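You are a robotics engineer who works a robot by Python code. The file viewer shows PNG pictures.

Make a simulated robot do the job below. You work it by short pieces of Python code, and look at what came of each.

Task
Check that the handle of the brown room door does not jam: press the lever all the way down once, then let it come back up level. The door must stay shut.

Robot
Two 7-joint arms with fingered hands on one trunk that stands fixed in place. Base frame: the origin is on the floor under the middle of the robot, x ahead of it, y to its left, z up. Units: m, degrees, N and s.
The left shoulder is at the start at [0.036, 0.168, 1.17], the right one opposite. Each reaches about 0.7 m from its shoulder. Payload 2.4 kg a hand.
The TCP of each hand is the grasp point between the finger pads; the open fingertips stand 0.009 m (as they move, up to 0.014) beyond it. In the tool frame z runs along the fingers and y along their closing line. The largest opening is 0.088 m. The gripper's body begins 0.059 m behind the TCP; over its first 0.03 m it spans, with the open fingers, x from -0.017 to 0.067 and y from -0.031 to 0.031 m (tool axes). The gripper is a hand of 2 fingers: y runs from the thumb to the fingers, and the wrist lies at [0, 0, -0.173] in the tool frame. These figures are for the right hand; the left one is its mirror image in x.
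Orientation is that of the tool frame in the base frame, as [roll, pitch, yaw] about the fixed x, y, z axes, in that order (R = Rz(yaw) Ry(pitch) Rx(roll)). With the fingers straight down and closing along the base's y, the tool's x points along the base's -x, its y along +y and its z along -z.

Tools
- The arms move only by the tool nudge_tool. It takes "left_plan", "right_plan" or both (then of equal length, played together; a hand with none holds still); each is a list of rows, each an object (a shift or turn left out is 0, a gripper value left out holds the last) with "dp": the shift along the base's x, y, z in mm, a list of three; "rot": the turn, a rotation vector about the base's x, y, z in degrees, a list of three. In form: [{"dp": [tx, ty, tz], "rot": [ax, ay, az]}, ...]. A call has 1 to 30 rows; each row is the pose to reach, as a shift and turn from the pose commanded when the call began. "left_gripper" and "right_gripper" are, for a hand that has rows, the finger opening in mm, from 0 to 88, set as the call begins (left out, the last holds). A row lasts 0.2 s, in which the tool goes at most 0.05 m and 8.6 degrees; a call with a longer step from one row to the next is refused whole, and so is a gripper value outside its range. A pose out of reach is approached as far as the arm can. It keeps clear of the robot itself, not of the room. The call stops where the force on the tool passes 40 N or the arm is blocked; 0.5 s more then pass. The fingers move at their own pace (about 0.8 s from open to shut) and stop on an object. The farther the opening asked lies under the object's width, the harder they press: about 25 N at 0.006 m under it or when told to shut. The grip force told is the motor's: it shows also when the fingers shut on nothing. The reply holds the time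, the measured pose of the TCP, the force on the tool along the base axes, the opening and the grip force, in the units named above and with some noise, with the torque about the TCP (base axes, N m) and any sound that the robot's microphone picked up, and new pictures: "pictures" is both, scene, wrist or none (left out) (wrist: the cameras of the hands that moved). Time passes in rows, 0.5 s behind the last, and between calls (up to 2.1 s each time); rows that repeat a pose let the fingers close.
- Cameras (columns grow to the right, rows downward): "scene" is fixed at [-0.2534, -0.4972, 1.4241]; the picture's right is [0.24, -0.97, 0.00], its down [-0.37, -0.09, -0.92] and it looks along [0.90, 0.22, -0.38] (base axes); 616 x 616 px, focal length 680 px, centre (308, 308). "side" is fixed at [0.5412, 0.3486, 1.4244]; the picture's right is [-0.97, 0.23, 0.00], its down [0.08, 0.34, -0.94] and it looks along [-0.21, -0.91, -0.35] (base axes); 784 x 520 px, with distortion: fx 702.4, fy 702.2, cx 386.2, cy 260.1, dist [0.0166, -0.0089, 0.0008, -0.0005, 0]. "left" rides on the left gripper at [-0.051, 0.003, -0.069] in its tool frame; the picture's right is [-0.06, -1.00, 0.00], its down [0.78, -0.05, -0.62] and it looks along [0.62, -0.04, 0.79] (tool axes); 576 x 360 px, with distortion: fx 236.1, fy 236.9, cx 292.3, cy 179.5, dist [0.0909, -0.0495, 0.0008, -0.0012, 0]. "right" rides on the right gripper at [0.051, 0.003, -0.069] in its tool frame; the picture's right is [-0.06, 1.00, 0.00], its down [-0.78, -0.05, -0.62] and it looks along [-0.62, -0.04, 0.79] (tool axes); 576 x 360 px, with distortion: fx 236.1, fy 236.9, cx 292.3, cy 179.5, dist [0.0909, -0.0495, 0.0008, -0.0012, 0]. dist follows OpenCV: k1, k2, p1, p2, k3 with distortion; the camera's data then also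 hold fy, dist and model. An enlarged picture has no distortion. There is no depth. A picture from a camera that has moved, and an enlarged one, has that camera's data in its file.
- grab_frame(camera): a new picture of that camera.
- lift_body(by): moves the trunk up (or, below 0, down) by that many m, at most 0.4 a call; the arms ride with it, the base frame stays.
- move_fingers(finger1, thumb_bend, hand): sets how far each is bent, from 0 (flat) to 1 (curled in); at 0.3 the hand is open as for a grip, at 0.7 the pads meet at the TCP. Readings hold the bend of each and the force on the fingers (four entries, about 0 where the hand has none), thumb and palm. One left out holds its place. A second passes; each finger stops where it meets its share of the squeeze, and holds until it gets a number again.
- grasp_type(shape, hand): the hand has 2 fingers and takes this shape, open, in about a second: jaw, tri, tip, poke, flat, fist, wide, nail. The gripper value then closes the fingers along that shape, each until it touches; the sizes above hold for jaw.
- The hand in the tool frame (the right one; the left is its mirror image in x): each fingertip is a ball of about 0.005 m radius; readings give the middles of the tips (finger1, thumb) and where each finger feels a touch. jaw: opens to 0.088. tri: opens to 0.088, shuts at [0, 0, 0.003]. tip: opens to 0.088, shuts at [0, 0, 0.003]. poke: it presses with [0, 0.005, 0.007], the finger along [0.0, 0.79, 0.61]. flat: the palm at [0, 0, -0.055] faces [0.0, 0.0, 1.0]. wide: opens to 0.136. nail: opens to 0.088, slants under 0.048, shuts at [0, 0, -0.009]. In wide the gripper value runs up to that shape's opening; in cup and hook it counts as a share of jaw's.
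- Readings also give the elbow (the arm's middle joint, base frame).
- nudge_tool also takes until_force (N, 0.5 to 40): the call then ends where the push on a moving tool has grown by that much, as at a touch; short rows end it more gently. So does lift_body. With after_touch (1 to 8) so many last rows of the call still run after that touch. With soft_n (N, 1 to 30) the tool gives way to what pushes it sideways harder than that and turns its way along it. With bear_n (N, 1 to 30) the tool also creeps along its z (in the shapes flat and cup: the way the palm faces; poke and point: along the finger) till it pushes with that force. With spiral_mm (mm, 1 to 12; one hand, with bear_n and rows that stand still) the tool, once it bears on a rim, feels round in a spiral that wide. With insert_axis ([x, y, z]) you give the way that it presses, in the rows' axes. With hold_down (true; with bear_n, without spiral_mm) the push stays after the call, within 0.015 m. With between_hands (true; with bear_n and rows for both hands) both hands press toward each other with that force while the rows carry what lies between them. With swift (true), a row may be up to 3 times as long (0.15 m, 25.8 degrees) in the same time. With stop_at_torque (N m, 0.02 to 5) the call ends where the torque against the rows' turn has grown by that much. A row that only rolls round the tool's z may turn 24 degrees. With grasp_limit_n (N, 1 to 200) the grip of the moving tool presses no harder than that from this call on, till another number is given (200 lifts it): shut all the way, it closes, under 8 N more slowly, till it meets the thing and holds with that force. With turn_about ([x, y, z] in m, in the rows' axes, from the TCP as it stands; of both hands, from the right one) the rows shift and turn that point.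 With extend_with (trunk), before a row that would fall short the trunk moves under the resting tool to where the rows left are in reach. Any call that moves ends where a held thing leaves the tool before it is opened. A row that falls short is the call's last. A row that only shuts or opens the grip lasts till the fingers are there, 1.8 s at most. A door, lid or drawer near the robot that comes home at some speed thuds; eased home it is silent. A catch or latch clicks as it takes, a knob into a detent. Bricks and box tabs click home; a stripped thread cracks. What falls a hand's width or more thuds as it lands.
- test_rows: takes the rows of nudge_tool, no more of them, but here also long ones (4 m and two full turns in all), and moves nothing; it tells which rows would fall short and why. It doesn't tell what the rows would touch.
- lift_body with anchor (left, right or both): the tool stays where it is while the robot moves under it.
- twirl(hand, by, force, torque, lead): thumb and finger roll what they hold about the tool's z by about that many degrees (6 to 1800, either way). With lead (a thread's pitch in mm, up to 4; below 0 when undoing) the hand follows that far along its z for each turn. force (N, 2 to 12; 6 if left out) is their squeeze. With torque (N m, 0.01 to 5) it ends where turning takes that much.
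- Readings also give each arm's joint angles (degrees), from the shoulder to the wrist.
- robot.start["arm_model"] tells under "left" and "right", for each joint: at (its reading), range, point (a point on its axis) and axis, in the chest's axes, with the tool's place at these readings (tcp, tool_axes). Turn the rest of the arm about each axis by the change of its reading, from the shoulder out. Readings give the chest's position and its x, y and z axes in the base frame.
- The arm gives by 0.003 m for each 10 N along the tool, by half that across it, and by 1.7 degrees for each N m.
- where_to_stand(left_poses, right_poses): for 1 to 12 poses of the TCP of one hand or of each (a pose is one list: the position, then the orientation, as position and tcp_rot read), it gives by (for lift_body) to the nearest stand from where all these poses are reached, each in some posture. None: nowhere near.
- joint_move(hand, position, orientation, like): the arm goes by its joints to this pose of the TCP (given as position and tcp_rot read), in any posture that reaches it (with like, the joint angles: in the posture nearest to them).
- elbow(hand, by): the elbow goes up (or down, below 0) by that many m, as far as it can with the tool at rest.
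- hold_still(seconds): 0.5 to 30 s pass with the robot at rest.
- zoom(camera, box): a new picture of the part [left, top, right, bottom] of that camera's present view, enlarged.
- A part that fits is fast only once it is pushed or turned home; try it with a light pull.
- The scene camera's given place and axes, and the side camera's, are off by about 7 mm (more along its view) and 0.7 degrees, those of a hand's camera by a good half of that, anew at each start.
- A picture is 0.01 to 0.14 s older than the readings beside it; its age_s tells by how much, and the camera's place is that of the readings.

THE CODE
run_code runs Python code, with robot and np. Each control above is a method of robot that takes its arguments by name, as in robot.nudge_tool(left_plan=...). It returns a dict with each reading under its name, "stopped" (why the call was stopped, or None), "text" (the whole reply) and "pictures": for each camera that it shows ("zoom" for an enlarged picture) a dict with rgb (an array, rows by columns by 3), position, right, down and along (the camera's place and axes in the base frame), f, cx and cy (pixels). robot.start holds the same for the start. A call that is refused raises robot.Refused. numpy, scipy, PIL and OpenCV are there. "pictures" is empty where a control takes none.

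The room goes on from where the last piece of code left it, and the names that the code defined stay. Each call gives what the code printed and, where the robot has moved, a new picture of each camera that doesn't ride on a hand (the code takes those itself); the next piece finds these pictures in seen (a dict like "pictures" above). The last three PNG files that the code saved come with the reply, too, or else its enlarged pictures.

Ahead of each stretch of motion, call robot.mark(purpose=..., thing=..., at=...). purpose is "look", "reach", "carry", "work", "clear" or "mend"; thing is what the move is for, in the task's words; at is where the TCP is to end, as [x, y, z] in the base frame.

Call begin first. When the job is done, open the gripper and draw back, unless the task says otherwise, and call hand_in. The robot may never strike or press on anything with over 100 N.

Request:
begin()

```text
The code runs in /workdir/runs/start0.
time: 0.0
left_position: [0.3514, -0.0676, 1.146]
left_tcp_rot: [179.9, -0.1, -179.9]
left_wrist_force: [-0.3, -0.2, -0.2]
left_wrist_torque: [0.02, 0.05, -0.01]
left_opening: 0.0881
left_gripper_force: 0.1
left_shape: jaw
left_bend: [0.3, 0.3]
left_finger forces: [0.0, 0.0, 0.0, 0.1, 0.0, 0.0]
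left_fingertips: [[0.0006, 0.0494, 0.003], [0.0002, -0.0509, 0.003]]
left_joint angles: [102.0, 3.7, -67.7, 85.9, -82.8, 113.1, -4.6]
left_elbow: [0.3039, 0.161, 1.2204]
right_position: [0.2272, -0.3374, 1.1825]
right_tcp_rot: [-180.0, -0.1, 179.9]
right_wrist_force: [-0.8, 0.2, -0.7]
right_wrist_torque: [-0.01, -0.01, -0.01]
right_opening: 0.088
right_gripper_force: 0.1
right_shape: jaw
right_bend: [0.3, 0.3]
right_finger forces: [0.0, 0.1, 0.0, 0.0, 0.0, 0.0]
right_fingertips: [[-0.0001, 0.049, 0.0042], [0.0011, -0.0495, 0.0024]]
right_joint angles: [34.9, 121.3, -7.6, 118.5, 126.6, -98.9, -69.4]
right_elbow: [-0.0127, -0.3994, 1.3011]
trunk travel left (down, up): [-0.4, 0.45]
chest position: [0.0186, -0.002, 1.1726]
chest axes: [[0.9978, 0.0003, -0.0659], [-0.0002, 1.0, 0.0017], [0.0659, -0.0017, 0.9978]]
at 0 s; pictures: scene, side
```

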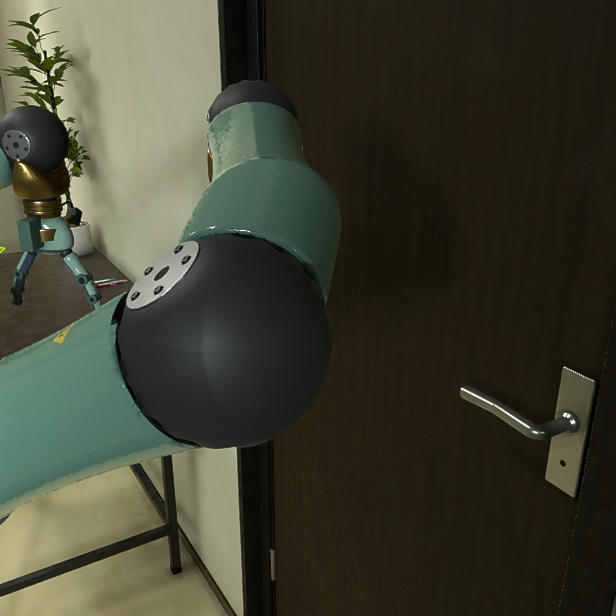

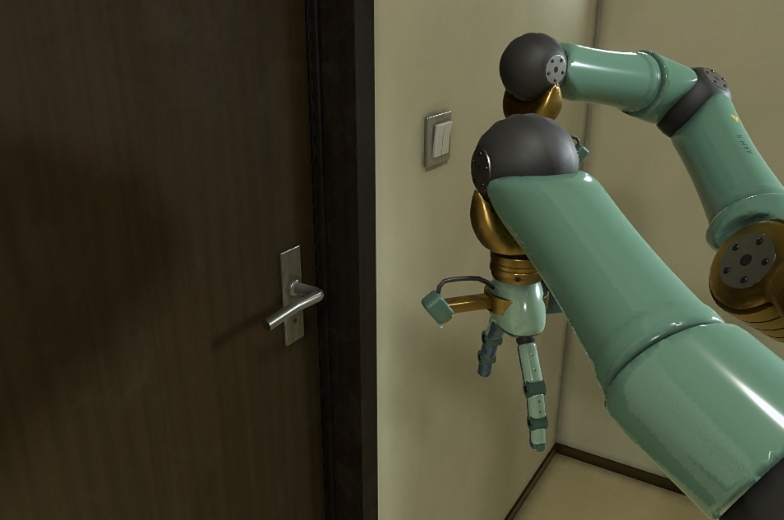

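```python
import numpy as np
from PIL import Image
print(robot.start.keys())
print(robot.start["arm_model"])
for k,p in robot.start['pictures'].items():
    print(k,{a:b for a,b in p.items() if a!='rgb'})
z1=robot.zoom(camera='scene',box=[446,346,616,516])
z2=robot.zoom(camera='side',box=[235,235,355,355])
for n,z in (('z1',z1),('z2',z2)):
    p=z['pictures']['zoom']
    print({a:b for a,b in p.items() if a!='rgb'},p['rgb'].shape)
    Image.fromarray(p['rgb']).save(n+'.png')
```

```text
dict_keys(['stopped', 'text', 'time', 'left_position', 'left_tcp_rot', 'left_wrist_force', 'left_wrist_torque', 'left_opening', 'left_gripper_force', 'left_shape', 'left_bend', 'left_finger forces', 'left_fingertips', 'left_joint angles', 'left_elbow', 'right_position', 'right_tcp_rot', 'right_wrist_force', 'right_wrist_torque', 'right_opening', 'right_gripper_force', 'right_shape', 'right_bend', 'right_finger forces', 'right_fingertips', 'right_joint angles', 'right_elbow', 'trunk travel left (down, up)', 'chest position', 'chest axes', 'pictures', 'arm_model'])
{'left': {'at': [101.96, 3.68, -67.72, 85.89, -82.78, 113.14, -4.62], 'range': [[-66.0, 170.0], [-23.0, 147.0], [-147.0, 147.0], [2.0, 144.0], [-164.0, 164.0], [-115.0, 115.0], [-172.0, 172.0]], 'point': [[0.0169, 0.1057, 0.0001], [0.0169, 0.1698, 0.0], [0.0961, 0.175, 0.0169], [0.2802, 0.1619, 0.0671], [0.3108, 0.0923, 0.1039], [0.3191, -0.0631, 0.1716], [0.3228, -0.0632, 0.1167]], 'axis': [[-0.0001, -1.0, 0.0017], [-0.2098, 0.0017, 0.9777], [-0.9757, -0.0645, -0.2093], [0.2179, -0.3799, -0.899], [-0.0484, 0.9158, -0.3988], [0.9944, 0.0817, 0.0668], [-0.0672, 0.0018, 0.9977]], 'slides': [False, False, False, False, False, False, False], 'tcp': [0.3307, -0.0634, -0.0011], 'tool_axes': [[-0.9977, -0.0012, -0.0672], [-0.0011, 1.0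, -0.0019], [0.0672, -0.0018, -0.9977]]}, 'right': {'at': [34.92, 121.33, -7.63, 118.51, 126.55, -98.86, -69.42], 'range': [[-66.0, 170.0], [-23.0, 147.0], [-147.0, 147.0], [2.0, 144.0], [-164.0, 164.0], [-115.0, 115.0], [-172.0, 172.0]], 'point': [[0.0169, -0.1017, 0.0004], [0.0169, -0.1658, 0.0005], [-0.0073, -0.2351, 0.0352], [-0.0398, -0.3985, 0.1291], [0.0374, -0.3922, 0.1628], [0.1923, -0.3333, 0.1993], [0.196, -0.3334, 0.1445]], 'axis': [[-0.0001, -1.0, 0.0017], [-0.8185, -0.0009, -0.5745], [-0.2988, -0.8535, 0.427], [-0.3777, 0.5167, 0.7684], [0.9127, 0.3474, 0.2151], [0.3501, -0.9363, 0.0266], [0.0675, -0.0031, -0.9977]], 'slides': [False, False, False, False, False, False, False], 'tcp': [0.204, -0.3338, 0.0266], 'tool_axes': [[-0.9977, 0.0004, -0.0675], [0.0006, 1.0, -0.0031], [0.0675, -0.0031, -0.9977]]}}
scene {'position': array([-0.2534, -0.4972,  1.4241]), 'right': array([ 0.2409, -0.9705,  0.    ]), 'down': array([-0.3701, -0.0919, -0.9245]), 'along': array([ 0.8972,  0.2227, -0.3813]), 'f': 680.3, 'cx': 308.0, 'cy': 308.0, 'age_s': 0.08}
right {'position': array([ 0.1753, -0.3352,  1.2505]), 'right': array([ 0.062 ,  0.9981, -0.0018]), 'down': array([ 0.7841, -0.0476,  0.6188]), 'along': array([ 0.6175, -0.0398, -0.7856]), 'f': 236.1, 'cx': 292.3, 'cy': 179.5, 'fy': 236.9, 'dist': array([ 0.0909, -0.0495,  0.0008, -0.0012,  0.    ]), 'model': 'radial', 'age_s': 0.103}
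left {'position': array([ 0.4011, -0.0646,  1.2152]), 'right': array([ 0.0619, -0.9981, -0.0016]), 'down': array([-0.7845, -0.0496,  0.6181]), 'along': array([-0.617, -0.037, -0.786]), 'f': 236.1, 'cx': 292.3, 'cy': 179.5, 'fy': 236.9, 'dist': array([ 0.0909, -0.0495,  0.0008, -0.0012,  0.    ]), 'model': 'radial', 'age_s': 0.103}
side {'position': array([0.5412, 0.3486, 1.4244]), 'right': array([-0.9736,  0.2282,  0.    ]), 'down': array([ 0.08  ,  0.3415, -0.9365]), 'along': array([-0.2137, -0.9118, -0.3508]), 'f': 702.4, 'cx': 386.2, 'cy': 260.1, 'fy': 702.2, 'dist': array([ 0.0166, -0.0089,  0.0008, -0.0005,  0.    ]), 'model': 'radial', 'age_s': 0.091}
{'position': array([-0.2534, -0.4972,  1.4241]), 'right': array([ 0.2409, -0.9705,  0.    ]), 'down': array([-0.3701, -0.0919, -0.9245]), 'along': array([ 0.8972,  0.2227, -0.3813]), 'f': 2465.0, 'cx': -500.0, 'cy': -137.7, 'age_s': 0.08} (616, 616, 3)
{'position': array([0.5412, 0.3486, 1.4244]), 'right': array([-0.9736,  0.2282,  0.    ]), 'down': array([ 0.08  ,  0.3415, -0.9365]), 'along': array([-0.2137, -0.9118, -0.3508]), 'f': 3047.5, 'cx': 787.3, 'cy': 108.8, 'age_s': 0.091} (521, 784, 3)
at 0 s; pictures: z1.png, z2.png
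```

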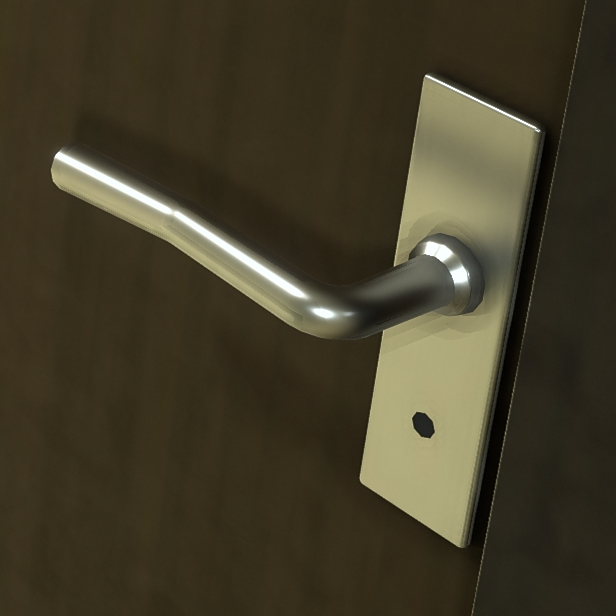

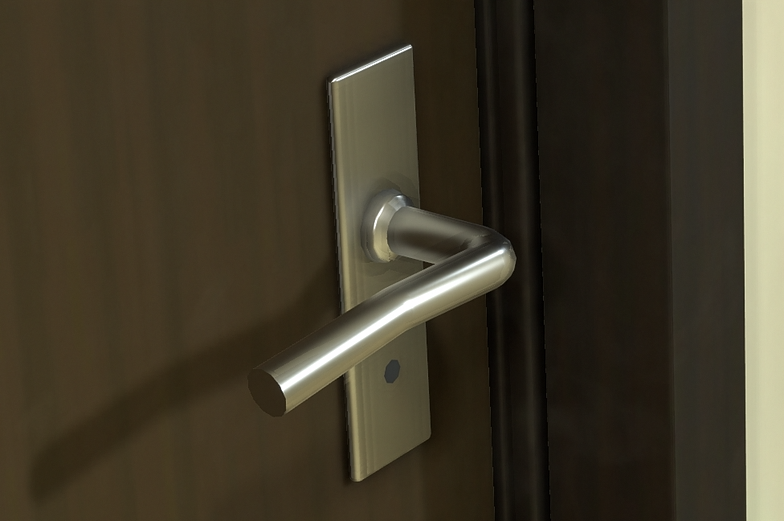

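```python
import cv2
def ray(p,u,v):
    if 'dist' in p:
        K=np.array([[p['f'],0,p['cx']],[0,p.get('fy',p['f']),p['cy']],[0,0,1]])
        x,y=cv2.undistortPoints(np.array([[[u,v]]],float),K,np.array(p['dist']))[0,0]
    else:
        x,y=(u-p['cx'])/p['f'],(v-p['cy'])/p['f']
    d=np.array(p['along'])+x*np.array(p['right'])+y*np.array(p['down'])
    return np.array(p['position']),d/np.linalg.norm(d)
def tri(*rs):
    A=np.zeros((3,3));b=np.zeros(3)
    for o,d in rs:
        M=np.eye(3)-np.outer(d,d);A+=M;b+=M@o
    X=np.linalg.solve(A,b)
    return X,[round(float(np.linalg.norm(np.cross(X-o,d))),4) for o,d in rs]
def proj(p,X):
    v=np.array(X)-p['position']
    c=np.array([v@p['right'],v@p['down'],v@p['along']])
    if 'dist' in p:
        K=np.array([[p['f'],0,p['cx']],[0,p.get('fy',p['f']),p['cy']],[0,0,1]])
        return cv2.projectPoints(c[None],np.zeros(3),np.zeros(3),K,np.array(p['dist']))[0][0,0]
    return np.array([p['cx']+p['f']*c[0]/c[2],p['cy']+p['f']*c[1]/c[2]])
P1=z1['pictures']['zoom'];P2=z2['pictures']['zoom']
pts={'TL':((426,74),(331,80)),'TR':((541,128),(412,44)),'BL':((360,481),(355,482)),'BR':((465,547),(430,437)),'key':((423,425),(392,371)),'tip':((62,168),(266,392)),'bend':((326,311),(493,256)),'mid':((170,222),(409,309)),'rose':((446,274),(388,226))}
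W={}
for k,(a,b) in pts.items():
    X,e=tri(ray(P1,*a),ray(P2,*b));W[k]=X
    print(k,X.round(4),e)
Image.fromarray(robot.start['pictures']['right']['rgb']).save('r.png')
Image.fromarray(robot.start['pictures']['left']['rgb']).save('l.png')
```

```text
TL [ 0.471  -0.6112  1.0768] [0.0018, 0.0018]
TR [ 0.4409 -0.6403  1.0775] [0.0015, 0.0015]
BL [ 0.4701 -0.6112  0.927 ] [0.0023, 0.0023]
BR [ 0.4407 -0.6405  0.9275] [0.0016, 0.0016]
key [ 0.4543 -0.6246  0.9621] [0.002, 0.002]
tip [ 0.5028 -0.5068  1.0137] [0.0033, 0.0033]
bend [ 0.4221 -0.5864  1.0187] [0.0021, 0.0021]
mid [ 0.4555 -0.5404  1.0232] [0.0018, 0.0018]
rose [ 0.4535 -0.6235  1.0178] [0.0017, 0.0017]
at 0 s; pictures: r.png, l.png
```

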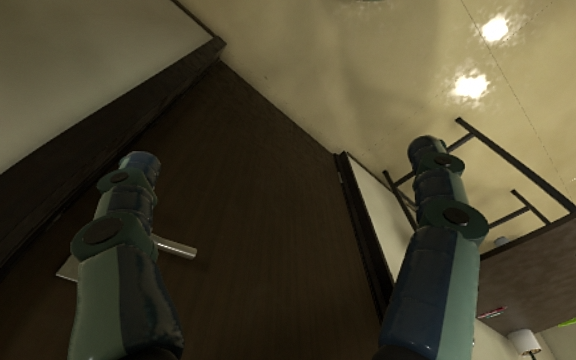

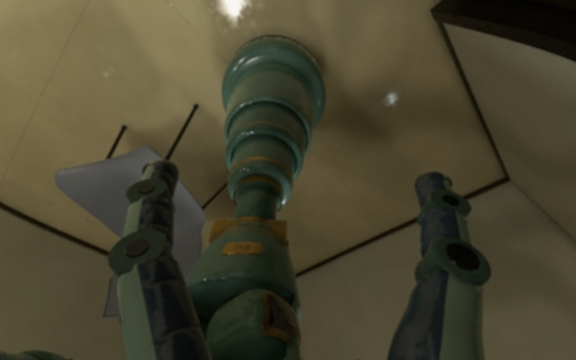

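```python
z3=robot.zoom(camera='scene',box=[0,190,130,320])
z4=robot.zoom(camera='scene',box=[200,456,360,616])
z5=robot.zoom(camera='right',box=[40,200,220,320])
for n,z in (('z3',z3),('z4',z4),('z5',z5)):
    p=z['pictures']['zoom']
    im=(255*(p['rgb']/255.)**0.7).astype(np.uint8)
    Image.fromarray(im).save(n+'.png')
    print({a:b for a,b in p.items() if a!='rgb'},p['rgb'].shape)
```

```text
{'position': array([-0.2534, -0.4972,  1.4241]), 'right': array([ 0.2409, -0.9705,  0.    ]), 'down': array([-0.3701, -0.0919, -0.9245]), 'along': array([ 0.8972,  0.2227, -0.3813]), 'f': 3223.4, 'cx': 1459.4, 'cy': 559.1, 'age_s': 0.08} (616, 616, 3)
{'position': array([-0.2534, -0.4972,  1.4241]), 'right': array([ 0.2409, -0.9705,  0.    ]), 'down': array([-0.3701, -0.0919, -0.9245]), 'along': array([ 0.8972,  0.2227, -0.3813]), 'f': 2619.0, 'cx': 415.8, 'cy': -569.8, 'age_s': 0.08} (616, 616, 3)
{'position': array([ 0.1753, -0.3352,  1.2505]), 'right': array([ 0.062 ,  0.9981, -0.0018]), 'down': array([ 0.7841, -0.0476,  0.6188]), 'along': array([ 0.6175, -0.0398, -0.7856]), 'f': 727.4, 'cx': 771.2, 'cy': -59.8, 'age_s': 0.103} (358, 576, 3)
at 0 s; pictures: z3.png, z4.png, z5.png
```

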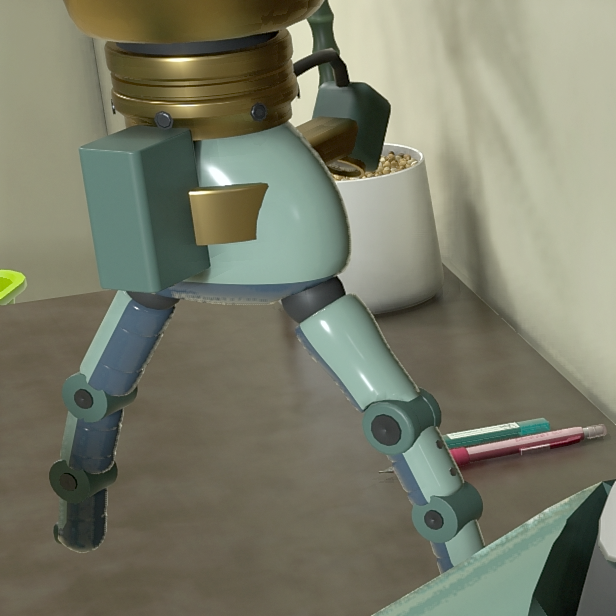

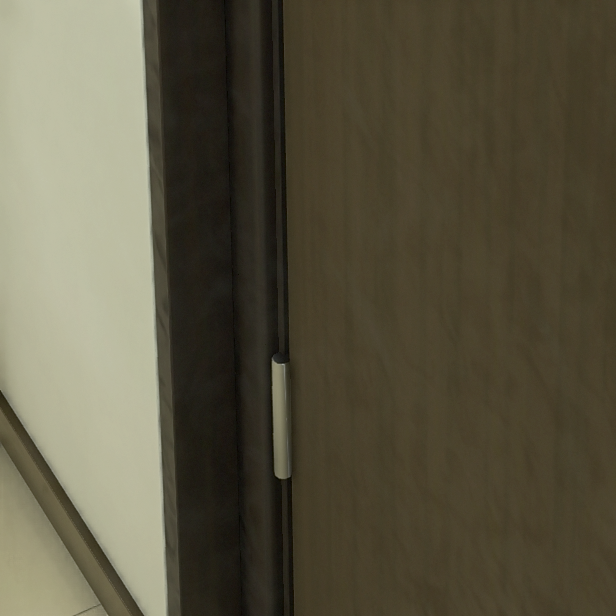

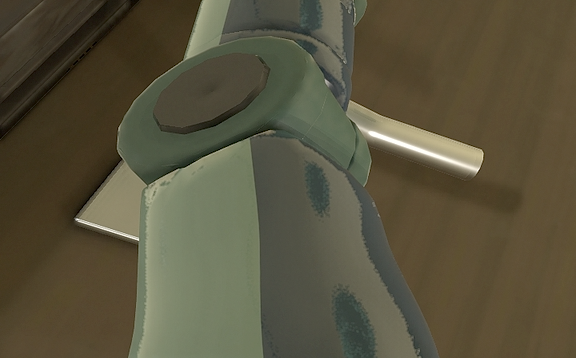

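```python
from scipy.spatial.transform import Rotation as Rot
PR=robot.start['pictures']['right']
def onz(p,u,v,z):
    o,d=ray(p,u,v);return o+d*(z-o[2])/d[2]
z6=robot.zoom(camera='right',box=[160,0,440,230]);P6=z6['pictures']['zoom']
Image.fromarray((255*(P6['rgb']/255.)**0.6).astype(np.uint8)).save('z6.png')
print(P6['rgb'].shape)
a=onz(PR,222,60,0.008);b=onz(PR,335,153,0.008)
print(a,b,np.degrees(np.arctan2(*(b-a)[[1,0]])))
P5=z5['pictures']['zoom']
print(tri(ray(P1,62,168),ray(P2,266,392),ray(P5,478,163)))
print(tri(ray(P1,541,128),ray(P2,412,44),ray(P5,75,220)))
print(tri(ray(P1,62,168),ray(P5,478,163)),tri(ray(P2,266,392),ray(P5,478,163)))
```

```text
(358, 576, 3)
[ 0.41830848 -0.68412986  0.008     ] [ 0.96189228 -0.12378871  0.008     ] 45.86967091344976
(array([ 0.50198455, -0.50998213,  1.01469464]), [0.0057, 0.0022, 0.0049])
(array([ 0.43946296, -0.64220195,  1.07962117]), [0.0039, 0.0023, 0.0051])
(array([ 0.48740299, -0.50633307,  1.02286961]), [0.0038, 0.0038]) (array([ 0.50430439, -0.51540461,  1.01400608]), [0.0012, 0.0012])
at 0 s; pictures: z6.png
```

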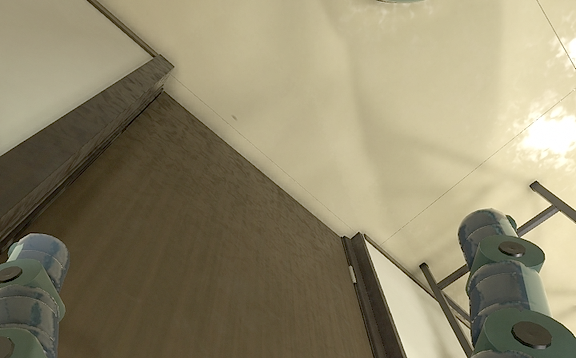

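```python
a=onz(P6,164,91,0.008);b=onz(P6,342,237,0.008)
print(a,b,np.degrees(np.arctan2(*(b-a)[[1,0]])))
ang=np.radians(45.3)
u=np.array([np.cos(ang),np.sin(ang),0]);n=np.array([np.sin(ang),-np.cos(ang),0]);Z=np.array([0,0,1.])
piv=np.array([0.4555,-0.627,1.019])
for k,X in W.items(): print(k,np.round([(X-piv)@u,(X-piv)@n,(X-piv)@Z],4))
def R_of(rpy): return Rot.from_euler('xyz',rpy,degrees=True)
p0=np.array(robot.start['right_position']);R0=R_of(robot.start['right_tcp_rot'])
def rows(p0,R0,poses):
    return [{'dp':((p-p0)*1000).round(2).tolist(),'rot':np.degrees((R*R0.inv()).as_rotvec()).round(3).tolist()} for p,R in poses]
G=piv+0.09*u-0.052*n
def turn(p,R,deg):
    Q=Rot.from_rotvec(-n*np.radians(deg));return piv+Q.apply(p-piv),Q*R
for name,y in (('ydown',-Z),('yup',Z)):
    Rg=Rot.from_matrix(np.column_stack([np.cross(y,n),y,n]))
    print(name,Rg.as_euler('xyz',degrees=True),np.degrees((Rg*R0.inv()).magnitude()))
    poses=[(G-0.09*n,Rg),(G,Rg)]+[turn(G,Rg,d) for d in (15,30,45,55)]
    r=robot.test_rows(right_plan=rows(p0,R0,poses))
    print(r['text'])
```

```text
[ 0.41751897 -0.68953518  0.008     ] [ 0.9679345  -0.13152227  0.008     ] 45.392710522600986
TL [ 0.0222 -0.0001  0.0578]
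TR [-0.0197 -0.0011  0.0585]
BL [ 0.0215 -0.0008 -0.092 ]
BR [-0.02   -0.0011 -0.0915]
key [ 0.0008 -0.0026 -0.0569]
tip [ 0.1187 -0.051  -0.0053]
bend [ 0.0054 -0.0523 -0.0003]
mid [ 0.0616 -0.0609  0.0042]
rose [ 0.0011 -0.0039 -0.0012]
ydown [ -90.     0.  -134.7] 98.60058088789937
every row is in reach
right fingertips at the last pose, as now bent (base frame): [[0.428, -0.584, 0.918], [0.484, -0.526, 0.974]]
yup [90.   0.  45.3] 148.3967653934246
every row is in reach
right fingertips at the last pose, as now bent (base frame): [[0.485, -0.527, 0.974], [0.427, -0.584, 0.918]]
at 0 s; pictures: scene, side
```

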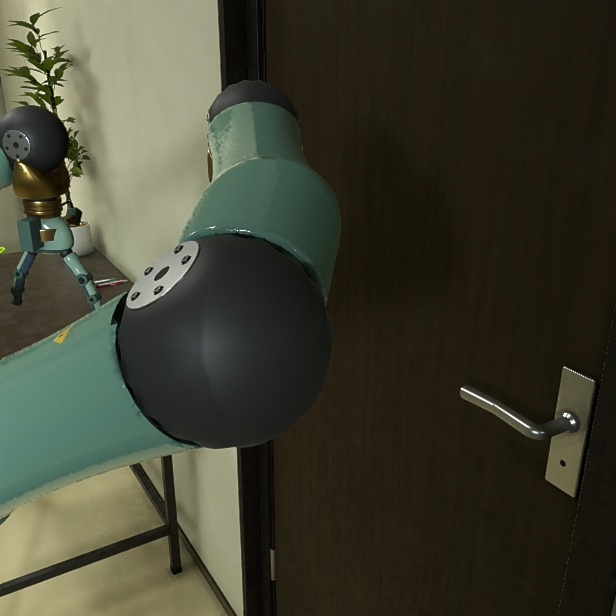

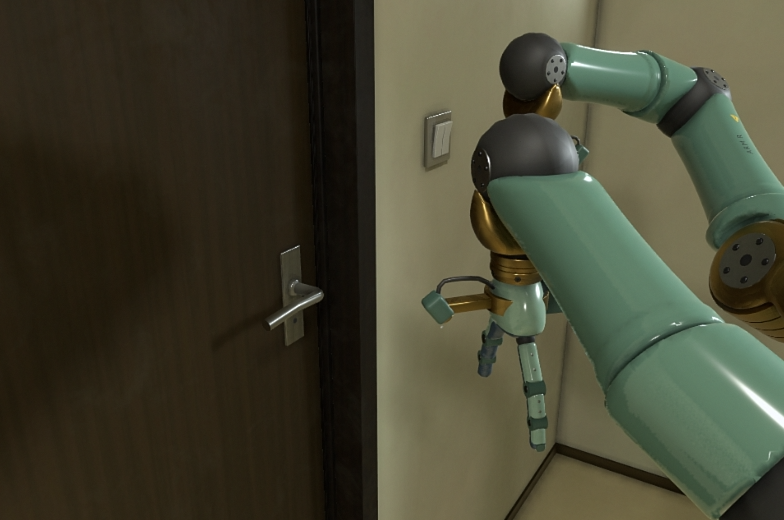

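```python
Rg=Rot.from_matrix(np.column_stack([np.cross(-Z,n),-Z,n]))
def interp(pa,Ra,pb,Rb,N):
    rv=(Rb*Ra.inv()).as_rotvec();out=[]
    for i in range(1,N+1):
        t=i/N;s=t*t*(3-2*t)
        out.append((pa+(pb-pa)*s,Rot.from_rotvec(rv*s)*Ra))
    return out
pre=G-0.06*n
plan=rows(p0,R0,interp(p0,R0,pre,Rg,18))
print(robot.test_rows(right_plan=plan)['text'])
robot.mark(purpose='reach',thing='lever of the door handle',at=pre.round(4).tolist())
r=robot.nudge_tool(right_plan=plan,right_gripper=56,pictures='wrist')
print(r['text'])
cp,cR=pre.copy(),Rg
PW=r['pictures']['right']
Image.fromarray(PW['rgb']).resize((1152,720),Image.LANCZOS).save('w.png')
```

```text
every row is in reach
right fingertips at the last pose, as now bent (base frame): [[0.441, -0.486, 0.971], [0.44, -0.485, 1.069]]
time: 4.8
left_position: [0.3514, -0.0678, 1.1456]
left_tcp_rot: [179.8, -0.1, -179.9]
left_wrist_force: [0.5, -0.3, 0.8]
left_wrist_torque: [0.0, -0.01, -0.01]
left_opening: 0.0881
left_gripper_force: 0.1
left_shape: jaw
left_bend: [0.3, 0.3]
left_finger forces: [0.0, 0.0, 0.0, 0.0, 0.1, 0.0]
left_fingertips: [[0.0006, 0.0494, 0.003], [0.0002, -0.0509, 0.003]]
left_joint angles: [102.0, 3.7, -67.7, 86.1, -82.7, 113.2, -4.4]
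left_elbow: [0.3039, 0.161, 1.2204]
right_position: [0.4378, -0.4833, 1.0203]
right_tcp_rot: [-90.1, -0.2, -134.5]
right_wrist_force: [0.7, -0.5, 0.3]
right_wrist_torque: [-0.01, 0.01, -0.05]
right_opening: 0.0542
right_gripper_force: 0.1
right_shape: jaw
right_bend: [0.45, 0.46]
right_finger forces: [0.0, 0.0, 0.0, 0.1, 0.0, 0.0]
right_fingertips: [[0.0002, 0.0324, 0.004], [0.0, -0.0331, 0.0027]]
right_joint angles: [-53.8, 117.5, 9.5, 103.1, -8.5, -78.5, -36.5]
right_elbow: [0.1606, -0.4051, 1.2181]
right joints allow a turn about the tool's z of: [220.0, -160.0]
trunk travel left (down, up): [-0.4, 0.45]
chest position: [0.0196, -0.0018, 1.172]
chest axes: [[0.9978, 0.0001, -0.0667], [0.0, 1.0, 0.0018], [0.0667, -0.0018, 0.9978]]
at 5 s; pictures: scene, side, w.png
```

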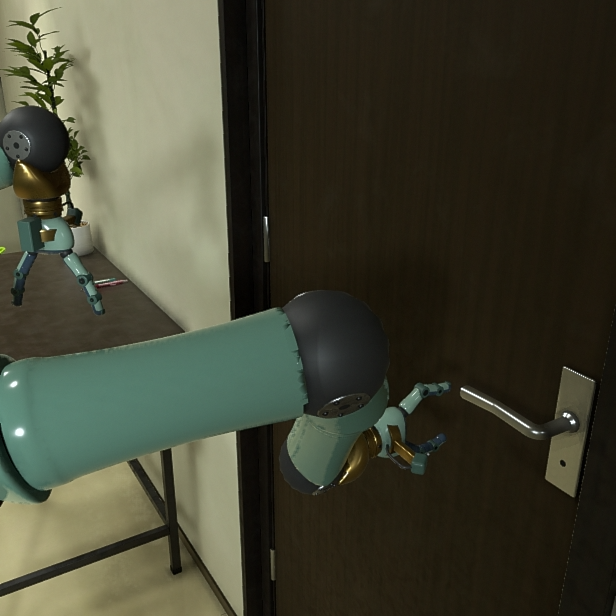

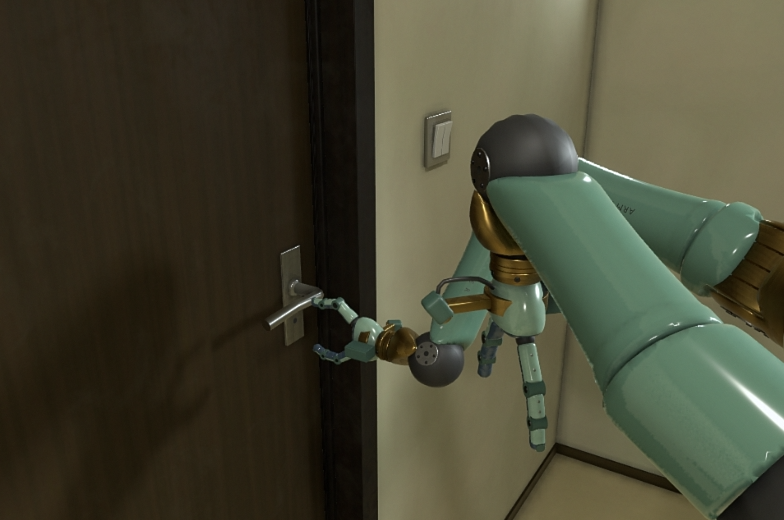

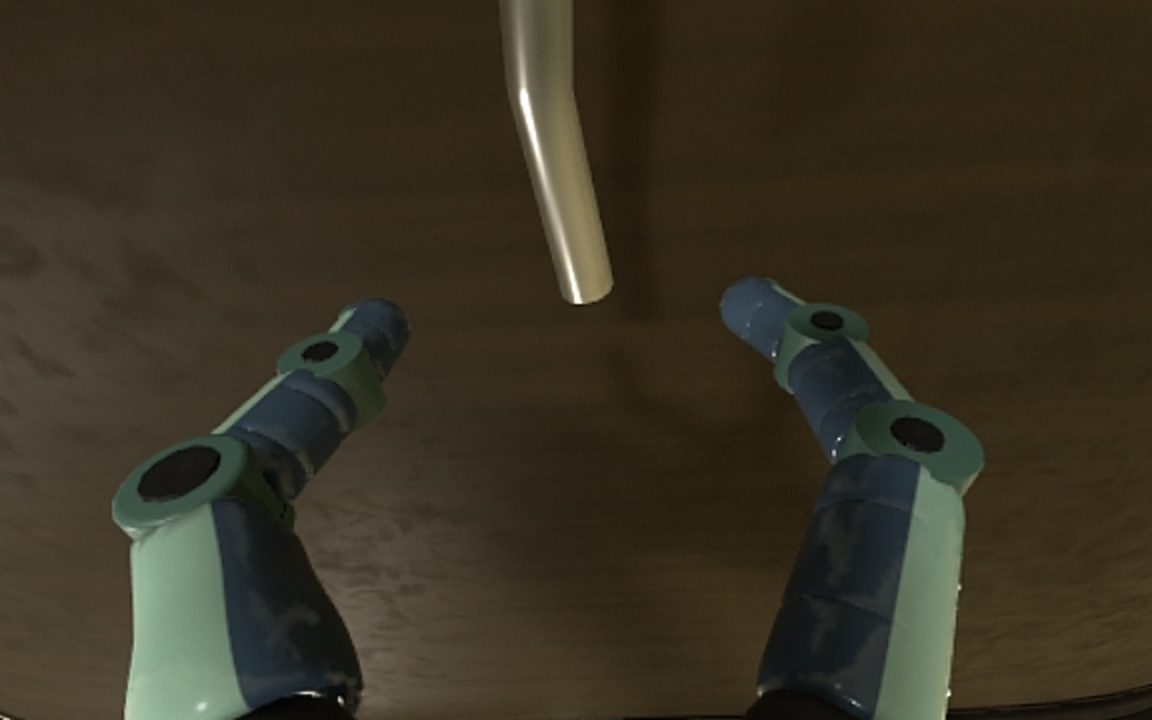

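```python
print({a:b for a,b in PW.items() if a!='rgb'})
for k in ('tip','mid','bend'): print(k,proj(PW,W[k])*2)
print('tip',tri(ray(P1,62,168),ray(P2,266,392),ray(PW,587/2,288/2)))
print('mid',tri(ray(P1,170,222),ray(P2,409,309),ray(PW,540/2,92/2)))
tp=np.array(r['right_position']);tR=R_of(r['right_tcp_rot'])
ft=[tp+tR.apply(f) for f in r['right_fingertips']]
za=robot.zoom(camera='scene',box=[400,350,530,480])['pictures']['zoom']
zb=robot.zoom(camera='side',box=[250,270,390,375])['pictures']['zoom']
from PIL import ImageDraw
def show(p,name,pts,g=0.7,s=1):
    im=Image.fromarray((255*(p['rgb']/255.)**g).astype(np.uint8))
    if s!=1: im=im.resize((im.width*s,im.height*s),Image.LANCZOS)
    d=ImageDraw.Draw(im)
    for X in pts:
        x,y=(proj(p,X))*s;d.ellipse([x-3,y-3,x+3,y+3],outline=(255,0,0));print(name,np.round([x,y],1))
    im.save(name+'.png')
L=ft+[W['tip'],W['mid']]
show(za,'za',L);show(zb,'zb',L);show(PW,'w',L,s=2)
```

```text
{'position': array([ 0.3523, -0.4717,  1.0162]), 'right': array([ 0.0387,  0.0427, -0.9984]), 'down': array([0.1071, 0.9932, 0.0466]), 'along': array([ 0.9935, -0.1088,  0.0339]), 'f': 236.1, 'cx': 292.3, 'cy': 179.5, 'fy': 236.9, 'dist': array([ 0.0909, -0.0495,  0.0008, -0.0012,  0.    ]), 'model': 'radial', 'age_s': 0.097}
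tip [605.72127466 300.57290741]
mid [558.41263779 109.95026535]
bend [ 556.59739205 -261.68489359]
tip (array([ 0.50137663, -0.50820695,  1.01593452]), [0.0051, 0.0028, 0.0044])
mid (array([ 0.45391495, -0.54123922,  1.02478972]), [0.0028, 0.0024, 0.003])
za [201.8 393.7]
za [217.6 158.8]
za [305.3 189.9]
za [443.9 265.1]
zb [376.2 381.4]
zb [370.2 159.7]
zb [130.5 285.3]
zb [290.9 185.5]
w [752.5 324.5]
w [401.5 347. ]
w [605.7 300.6]
w [558.4 110. ]
at 5 s; pictures: za.png, zb.png, w.png
```

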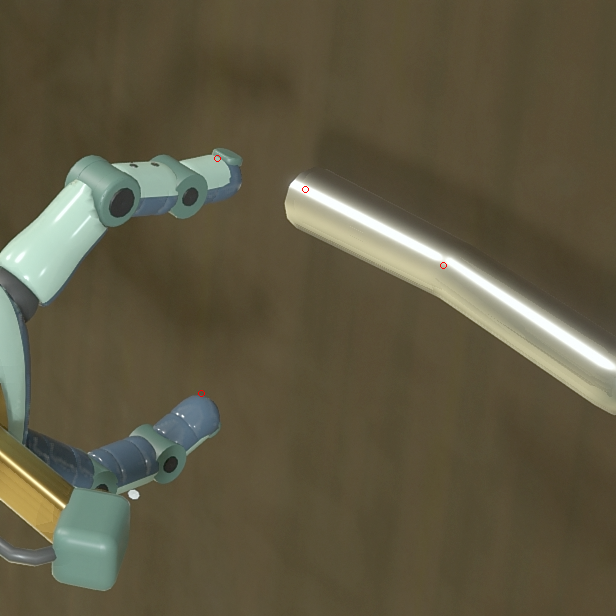

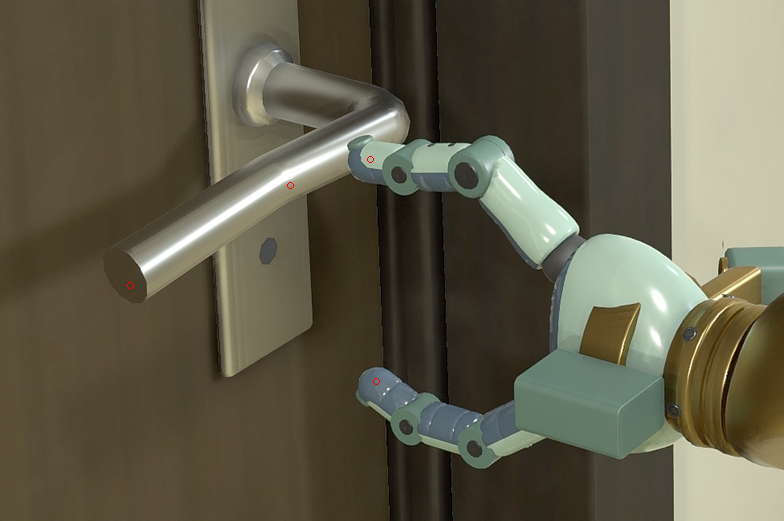

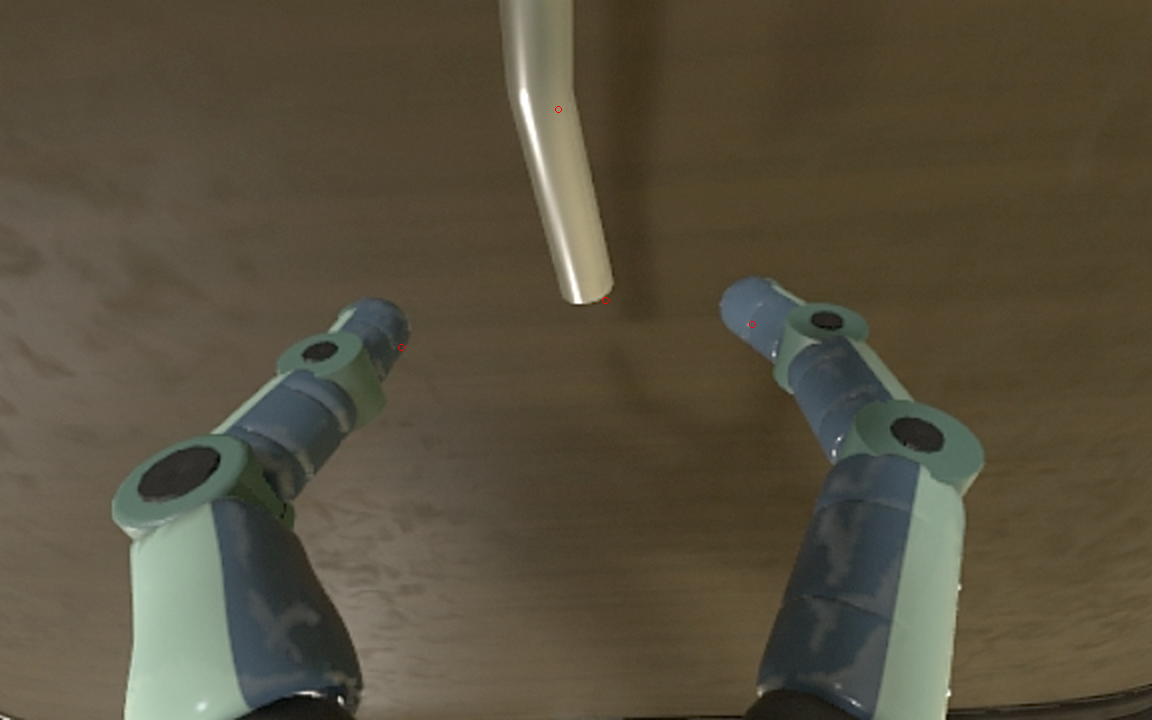

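```python
def shifted(p,obs,X):
    # shift the camera sideways so that the known points X land on the pixels obs
    ds=[]
    for (a,b),x in zip(obs,X):
        o,d=ray(p,a,b);v=x-o;ds.append(v-(v@d)*d)
    print(np.round(np.array(ds)*1000,1))
    return np.mean(ds,0)
dS=shifted(za,[(200,413),(225,174)],ft);dD=shifted(zb,[(376,386),(364,162)],ft);dW=shifted(PW,[(748/2,304/2),(377/2,326/2)],ft)
def rs(p,d,a,b):
    o,v=ray(p,a,b);return o+d,v
W2={}
for k,(a,b) in pts.items():
    R_=[rs(P1,dS,*a),rs(P2,dD,*b)]
    if k=='tip':R_.append(rs(PW,dW,587/2,289/2))
    if k=='mid':R_.append(rs(PW,dW,541/2,92/2))
    X,e=tri(*R_);W2[k]=X
    print(k,X.round(4),e,np.round([(X-piv)@u,(X-piv)@n,(X-piv)@Z],4))
```

```text
[[2.5 0.  4. ]
 [1.6 2.  3. ]]
[[-0.2 -0.6  1.1]
 [-1.6 -0.   0.5]]
[[ 0.6  3.8 -0.7]
 [ 2.4  3.7 -3.4]]
TL [ 0.4709 -0.6094  1.0799] [0.0003, 0.0003] [ 0.0233 -0.0014  0.0609]
TR [ 0.4408 -0.6384  1.0805] [0.0, 0.0] [-0.0184 -0.0024  0.0615]
BL [ 0.4701 -0.6093  0.9304] [0.0008, 0.0008] [ 0.0228 -0.0021 -0.0886]
BR [ 0.4407 -0.6385  0.9308] [0.0001, 0.0001] [-0.0186 -0.0024 -0.0882]
key [ 0.4543 -0.6227  0.9653] [0.0006, 0.0006] [ 0.0022 -0.0039 -0.0537]
tip [ 0.5023 -0.5058  1.017 ] [0.0022, 0.0016, 0.001] [ 0.1191 -0.0519 -0.002 ]
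bend [ 0.4222 -0.5846  1.0218] [0.0007, 0.0007] [ 0.0067 -0.0535  0.0028]
mid [ 0.4555 -0.5394  1.0257] [0.0008, 0.0007, 0.001] [ 0.0623 -0.0617  0.0067]
rose [ 0.4534 -0.6217  1.0209] [0.0002, 0.0002] [ 0.0023 -0.0052  0.0019]
at 5 s; pictures: none, as the robot has not moved
```

```python
piv=piv+0.0023*u-0.002*n+0.0025*Z
G=(W2['mid']+W2['tip'])/2+0.001*n
Rg2=Rot.from_rotvec(-n*np.radians(8))*Rg
robot.mark(purpose='reach',thing='lever of the door handle',at=G.round(4).tolist())
r=robot.nudge_tool(right_plan=rows(cp,cR,interp(cp,cR,G,Rg2,6)),right_gripper=40)
def brief(r):
    f=np.array(r['right_wrist_force']);t=np.array(r['right_wrist_torque']);p=np.array(r['right_position'])
    q=p-piv
    print('t',r['time'],'stop',r['stopped'],'| pos unz',np.round([q@u,q@n,q@Z],4),'ang',round(float(np.degrees(np.arctan2(-q@Z,q@u))),1),'| F unz',np.round([f@u,f@n,f@Z],1),'T unz',np.round([t@u,t@n,t@Z],2),'open',r['right_opening'],r['right_gripper_force'],r['right_finger forces'],r['right_fingertips'])
brief(r);cp,cR=G.copy(),Rg2
if r['stopped'] is None and np.linalg.norm(r['right_wrist_force'])<3:
    r=robot.nudge_tool(right_plan=[{'dp':[0,0,0]}],right_gripper=0,pictures='wrist')
    brief(r);print(r['text'])
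    Image.fromarray(r['pictures']['right']['rgb']).resize((1152,720),Image.LANCZOS).save('w.png')
za=robot.zoom(camera='scene',box=[440,340,616,516])['pictures']['zoom']
zb=robot.zoom(camera='side',box=[230,240,390,360])['pictures']['zoom']
show(za,'za',[]);show(zb,'zb',[])
```

```text
t 6.4 stop None | pos unz [ 0.0877 -0.0547 -0.0007] ang 0.5 | F unz [-0.4  0.4  0.9] T unz [ 0.01  0.03 -0.02] open 0.0396 0.2 [0.0, 0.1, 0.1, 0.0, 0.0, 0.0] [[0.0005, 0.0253, 0.0037], [-0.0003, -0.0262, 0.0028]]
t 8.3 stop None | pos unz [ 0.0877 -0.0542 -0.0009] ang 0.6 | F unz [ 0.6 -0.3  0.8] T unz [ 0.01 -0.01  0.02] open 0.0117 24.6 [22.8, 0.1, 0.0, 0.0, 23.3, 0.0] [[0.0008, 0.0102, 0.003], [0.0, -0.009, 0.0019]]
time: 8.3
left_position: [0.3515, -0.0677, 1.1456]
left_tcp_rot: [179.9, -0.1, -179.9]
left_wrist_force: [0.2, -0.5, 0.8]
left_mean force: [-0.05, -0.17, 0.05]
left_wrist_torque: [0.0, -0.01, 0.0]
left_opening: 0.0881
left_gripper_force: 0.2
left_shape: jaw
left_bend: [0.3, 0.3]
left_finger forces: [0.1, 0.0, 0.1, 0.1, 0.0, 0.0]
left_fingertips: [[0.0006, 0.0494, 0.003], [0.0002, -0.0509, 0.003]]
left_joint angles: [102.0, 3.7, -67.7, 86.1, -82.7, 113.2, -4.4]
left_elbow: [0.3039, 0.161, 1.2204]
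right_position: [0.4789, -0.5235, 1.0206]
right_tcp_rot: [-90.1, -7.9, -134.4]
right_wrist_force: [0.2, 0.6, 0.8]
right_mean force: [-0.15, -0.1, 0.12]
right_wrist_torque: [0.0, 0.01, 0.02]
right_opening: 0.0117
right_gripper_force: 24.6
right_shape: jaw
right_bend: [0.66, 0.65]
right_finger forces: [22.8, 0.1, 0.0, 0.0, 23.3, 0.0]
right_fingertips: [[0.0008, 0.0102, 0.003], [0.0, -0.009, 0.0019]]
right_touch: [[-0.0001, 0.0088, 0.0037], [0.0003, -0.0067, 0.0033]]
right_joint angles: [-60.9, 123.9, 11.6, 85.8, -5.2, -66.6, -38.0]
right_elbow: [0.1898, -0.3889, 1.2121]
right joints allow a turn about the tool's z of: [220.0, -160.0]
trunk travel left (down, up): [-0.4, 0.45]
chest position: [0.0198, -0.0017, 1.172]
chest axes: [[0.9978, 0.0001, -0.0669], [0.0, 1.0, 0.0017], [0.0669, -0.0017, 0.9978]]
at 8 s; pictures: scene, side, w.png, za.png, zb.png
```

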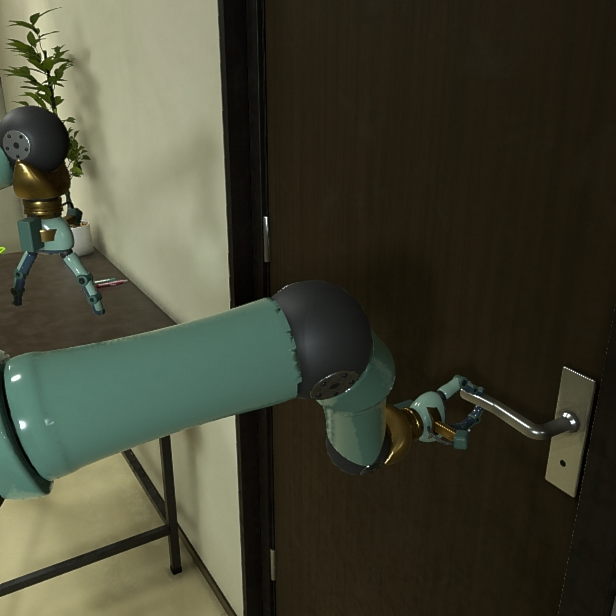

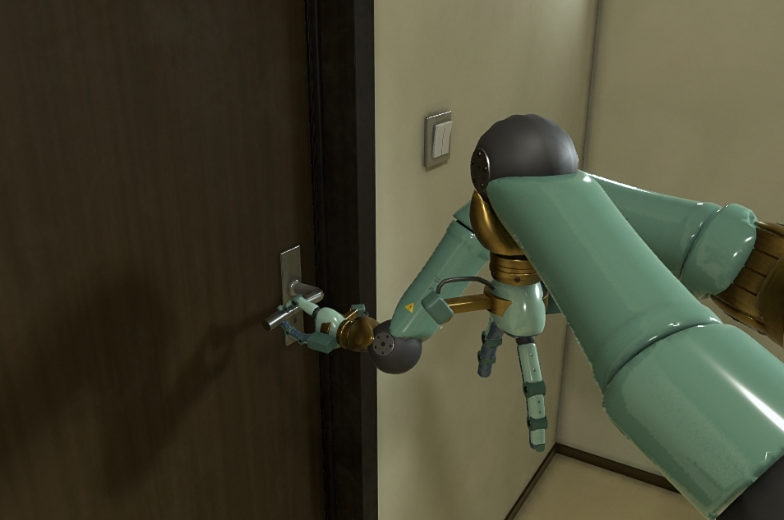

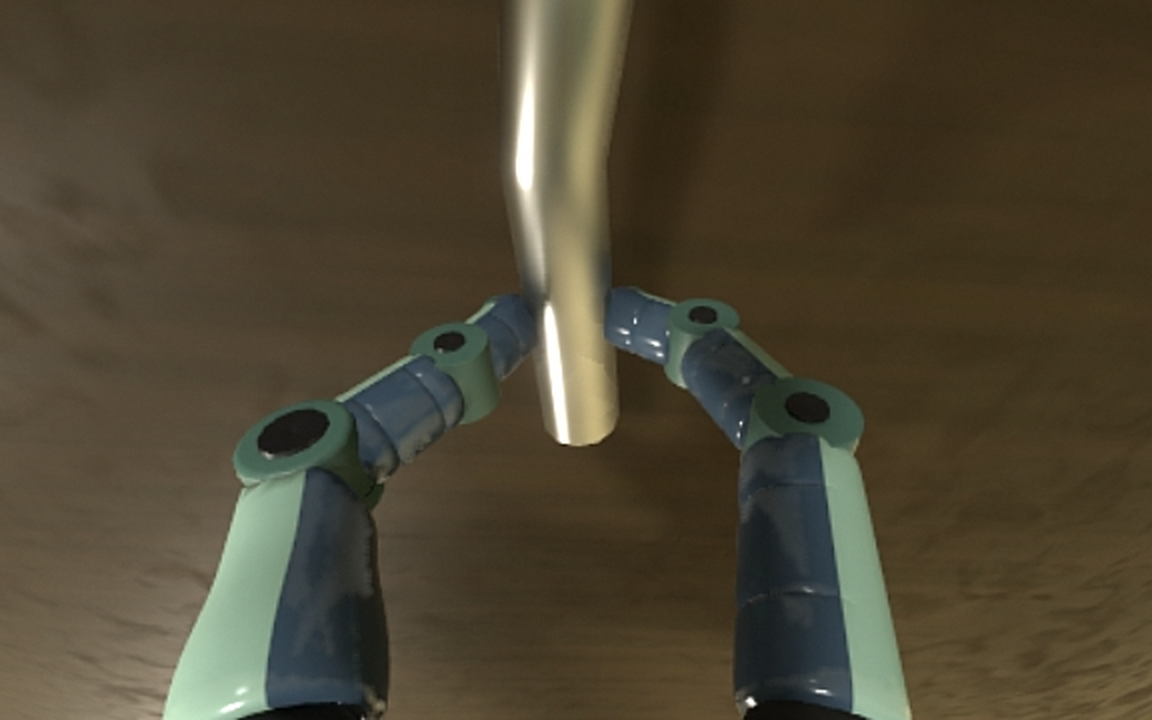

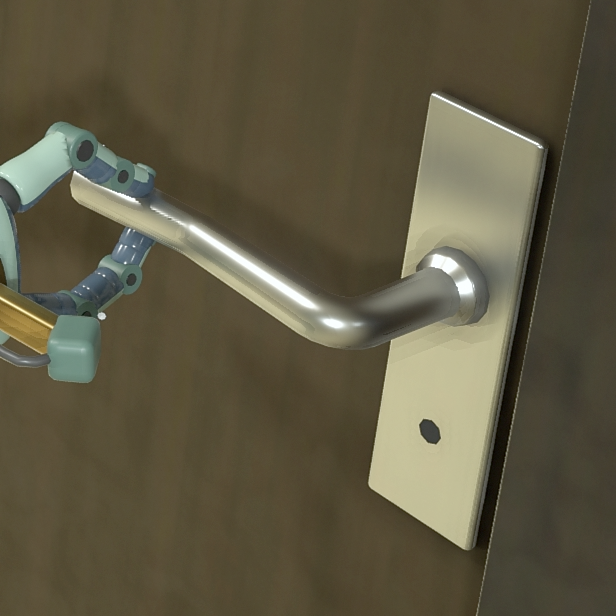

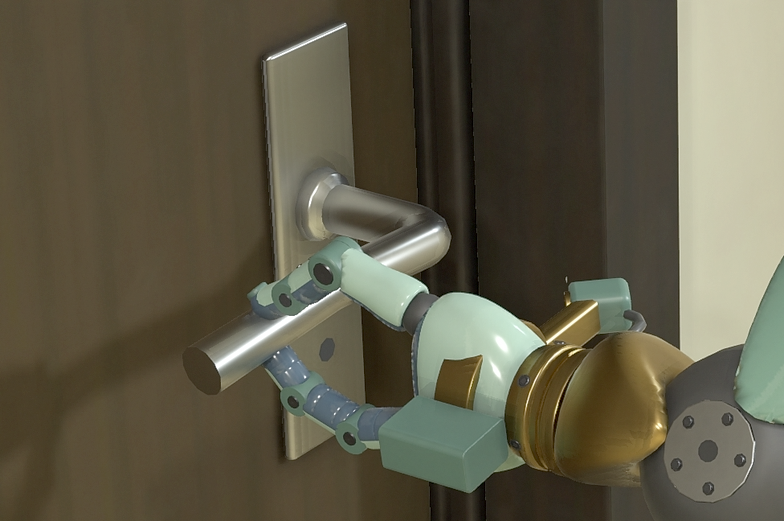

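```python
G0,RG0=cp.copy(),cR
def arc(d,bias=0.0008):
    p,R=turn(G0,RG0,d);return p+bias*n*min(1,d/6),R
robot.mark(purpose='work',thing='lever of the door handle',at=arc(40)[0].round(4).tolist())
degs=[1.5,4,7,10,13,16,19,22,24]
r=robot.nudge_tool(right_plan=rows(cp,cR,[arc(d) for d in degs]),until_force=22,pictures='wrist')
brief(r);print(r['text'])
if r['stopped'] is None: cp,cR=arc(24)
Image.fromarray(r['pictures']['right']['rgb']).resize((1152,720),Image.LANCZOS).save('w.png')
za=robot.zoom(camera='scene',box=[440,340,616,516])['pictures']['zoom']
zb=robot.zoom(camera='side',box=[220,240,400,375])['pictures']['zoom']
show(za,'za',[]);show(zb,'zb',[])
```

```text
t 10.3 stop None | pos unz [ 0.0862 -0.0539 -0.0248] ang 16.1 | F unz [ 3.3 -2.4  1.7] T unz [-0.02  0.04  0.  ] open 0.0117 25.0 [22.8, 0.1, 0.0, 0.0, 25.2, 0.0] [[-0.0004, 0.0102, 0.0031], [-0.0002, -0.0098, 0.0019]]
time: 10.3
left_position: [0.3515, -0.0675, 1.1455]
left_tcp_rot: [179.9, -0.1, -179.9]
left_wrist_force: [0.6, -0.6, -0.7]
left_wrist_torque: [-0.03, 0.0, 0.01]
left_opening: 0.0881
left_gripper_force: 0.1
left_shape: jaw
left_bend: [0.3, 0.3]
left_finger forces: [0.0, 0.1, 0.1, 0.0, 0.0, 0.0]
left_fingertips: [[0.0006, 0.0494, 0.003], [0.0002, -0.0509, 0.003]]
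left_joint angles: [101.6, 3.6, -68.0, 86.3, -82.9, 112.9, -4.3]
left_elbow: [0.3028, 0.1606, 1.2215]
right_position: [0.478, -0.5248, 0.9967]
right_tcp_rot: [-90.1, -26.4, -134.3]
right_wrist_force: [0.6, 4.0, 1.7]
right_wrist_torque: [0.01, -0.04, 0.0]
right_opening: 0.0117
right_gripper_force: 25.0
right_shape: jaw
right_bend: [0.66, 0.65]
right_finger forces: [22.8, 0.1, 0.0, 0.0, 25.2, 0.0]
right_fingertips: [[-0.0004, 0.0102, 0.0031], [-0.0002, -0.0098, 0.0019]]
right_touch: [[0.0001, 0.0079, 0.0034], [0.0001, -0.0078, 0.0026]]
right_joint angles: [-66.6, 135.9, -1.2, 81.9, 1.8, -67.8, -39.5]
right_elbow: [0.2266, -0.3562, 1.2147]
right hand out of reach, approached as far as the arm can: row 8 (row 8: joint 1 at its end (1 is at the shoulder); short by 0.007 m and 4.0 degrees)
right joints allow a turn about the tool's z of: [220.0, -130.0]
trunk travel left (down, up): [-0.4, 0.45]
chest position: [0.0198, -0.0011, 1.173]
chest axes: [[0.9978, 0.0003, -0.0662], [-0.0002, 1.0, 0.0008], [0.0662, -0.0008, 0.9978]]
at 10 s; pictures: scene, side, w.png, za.png, zb.png
```

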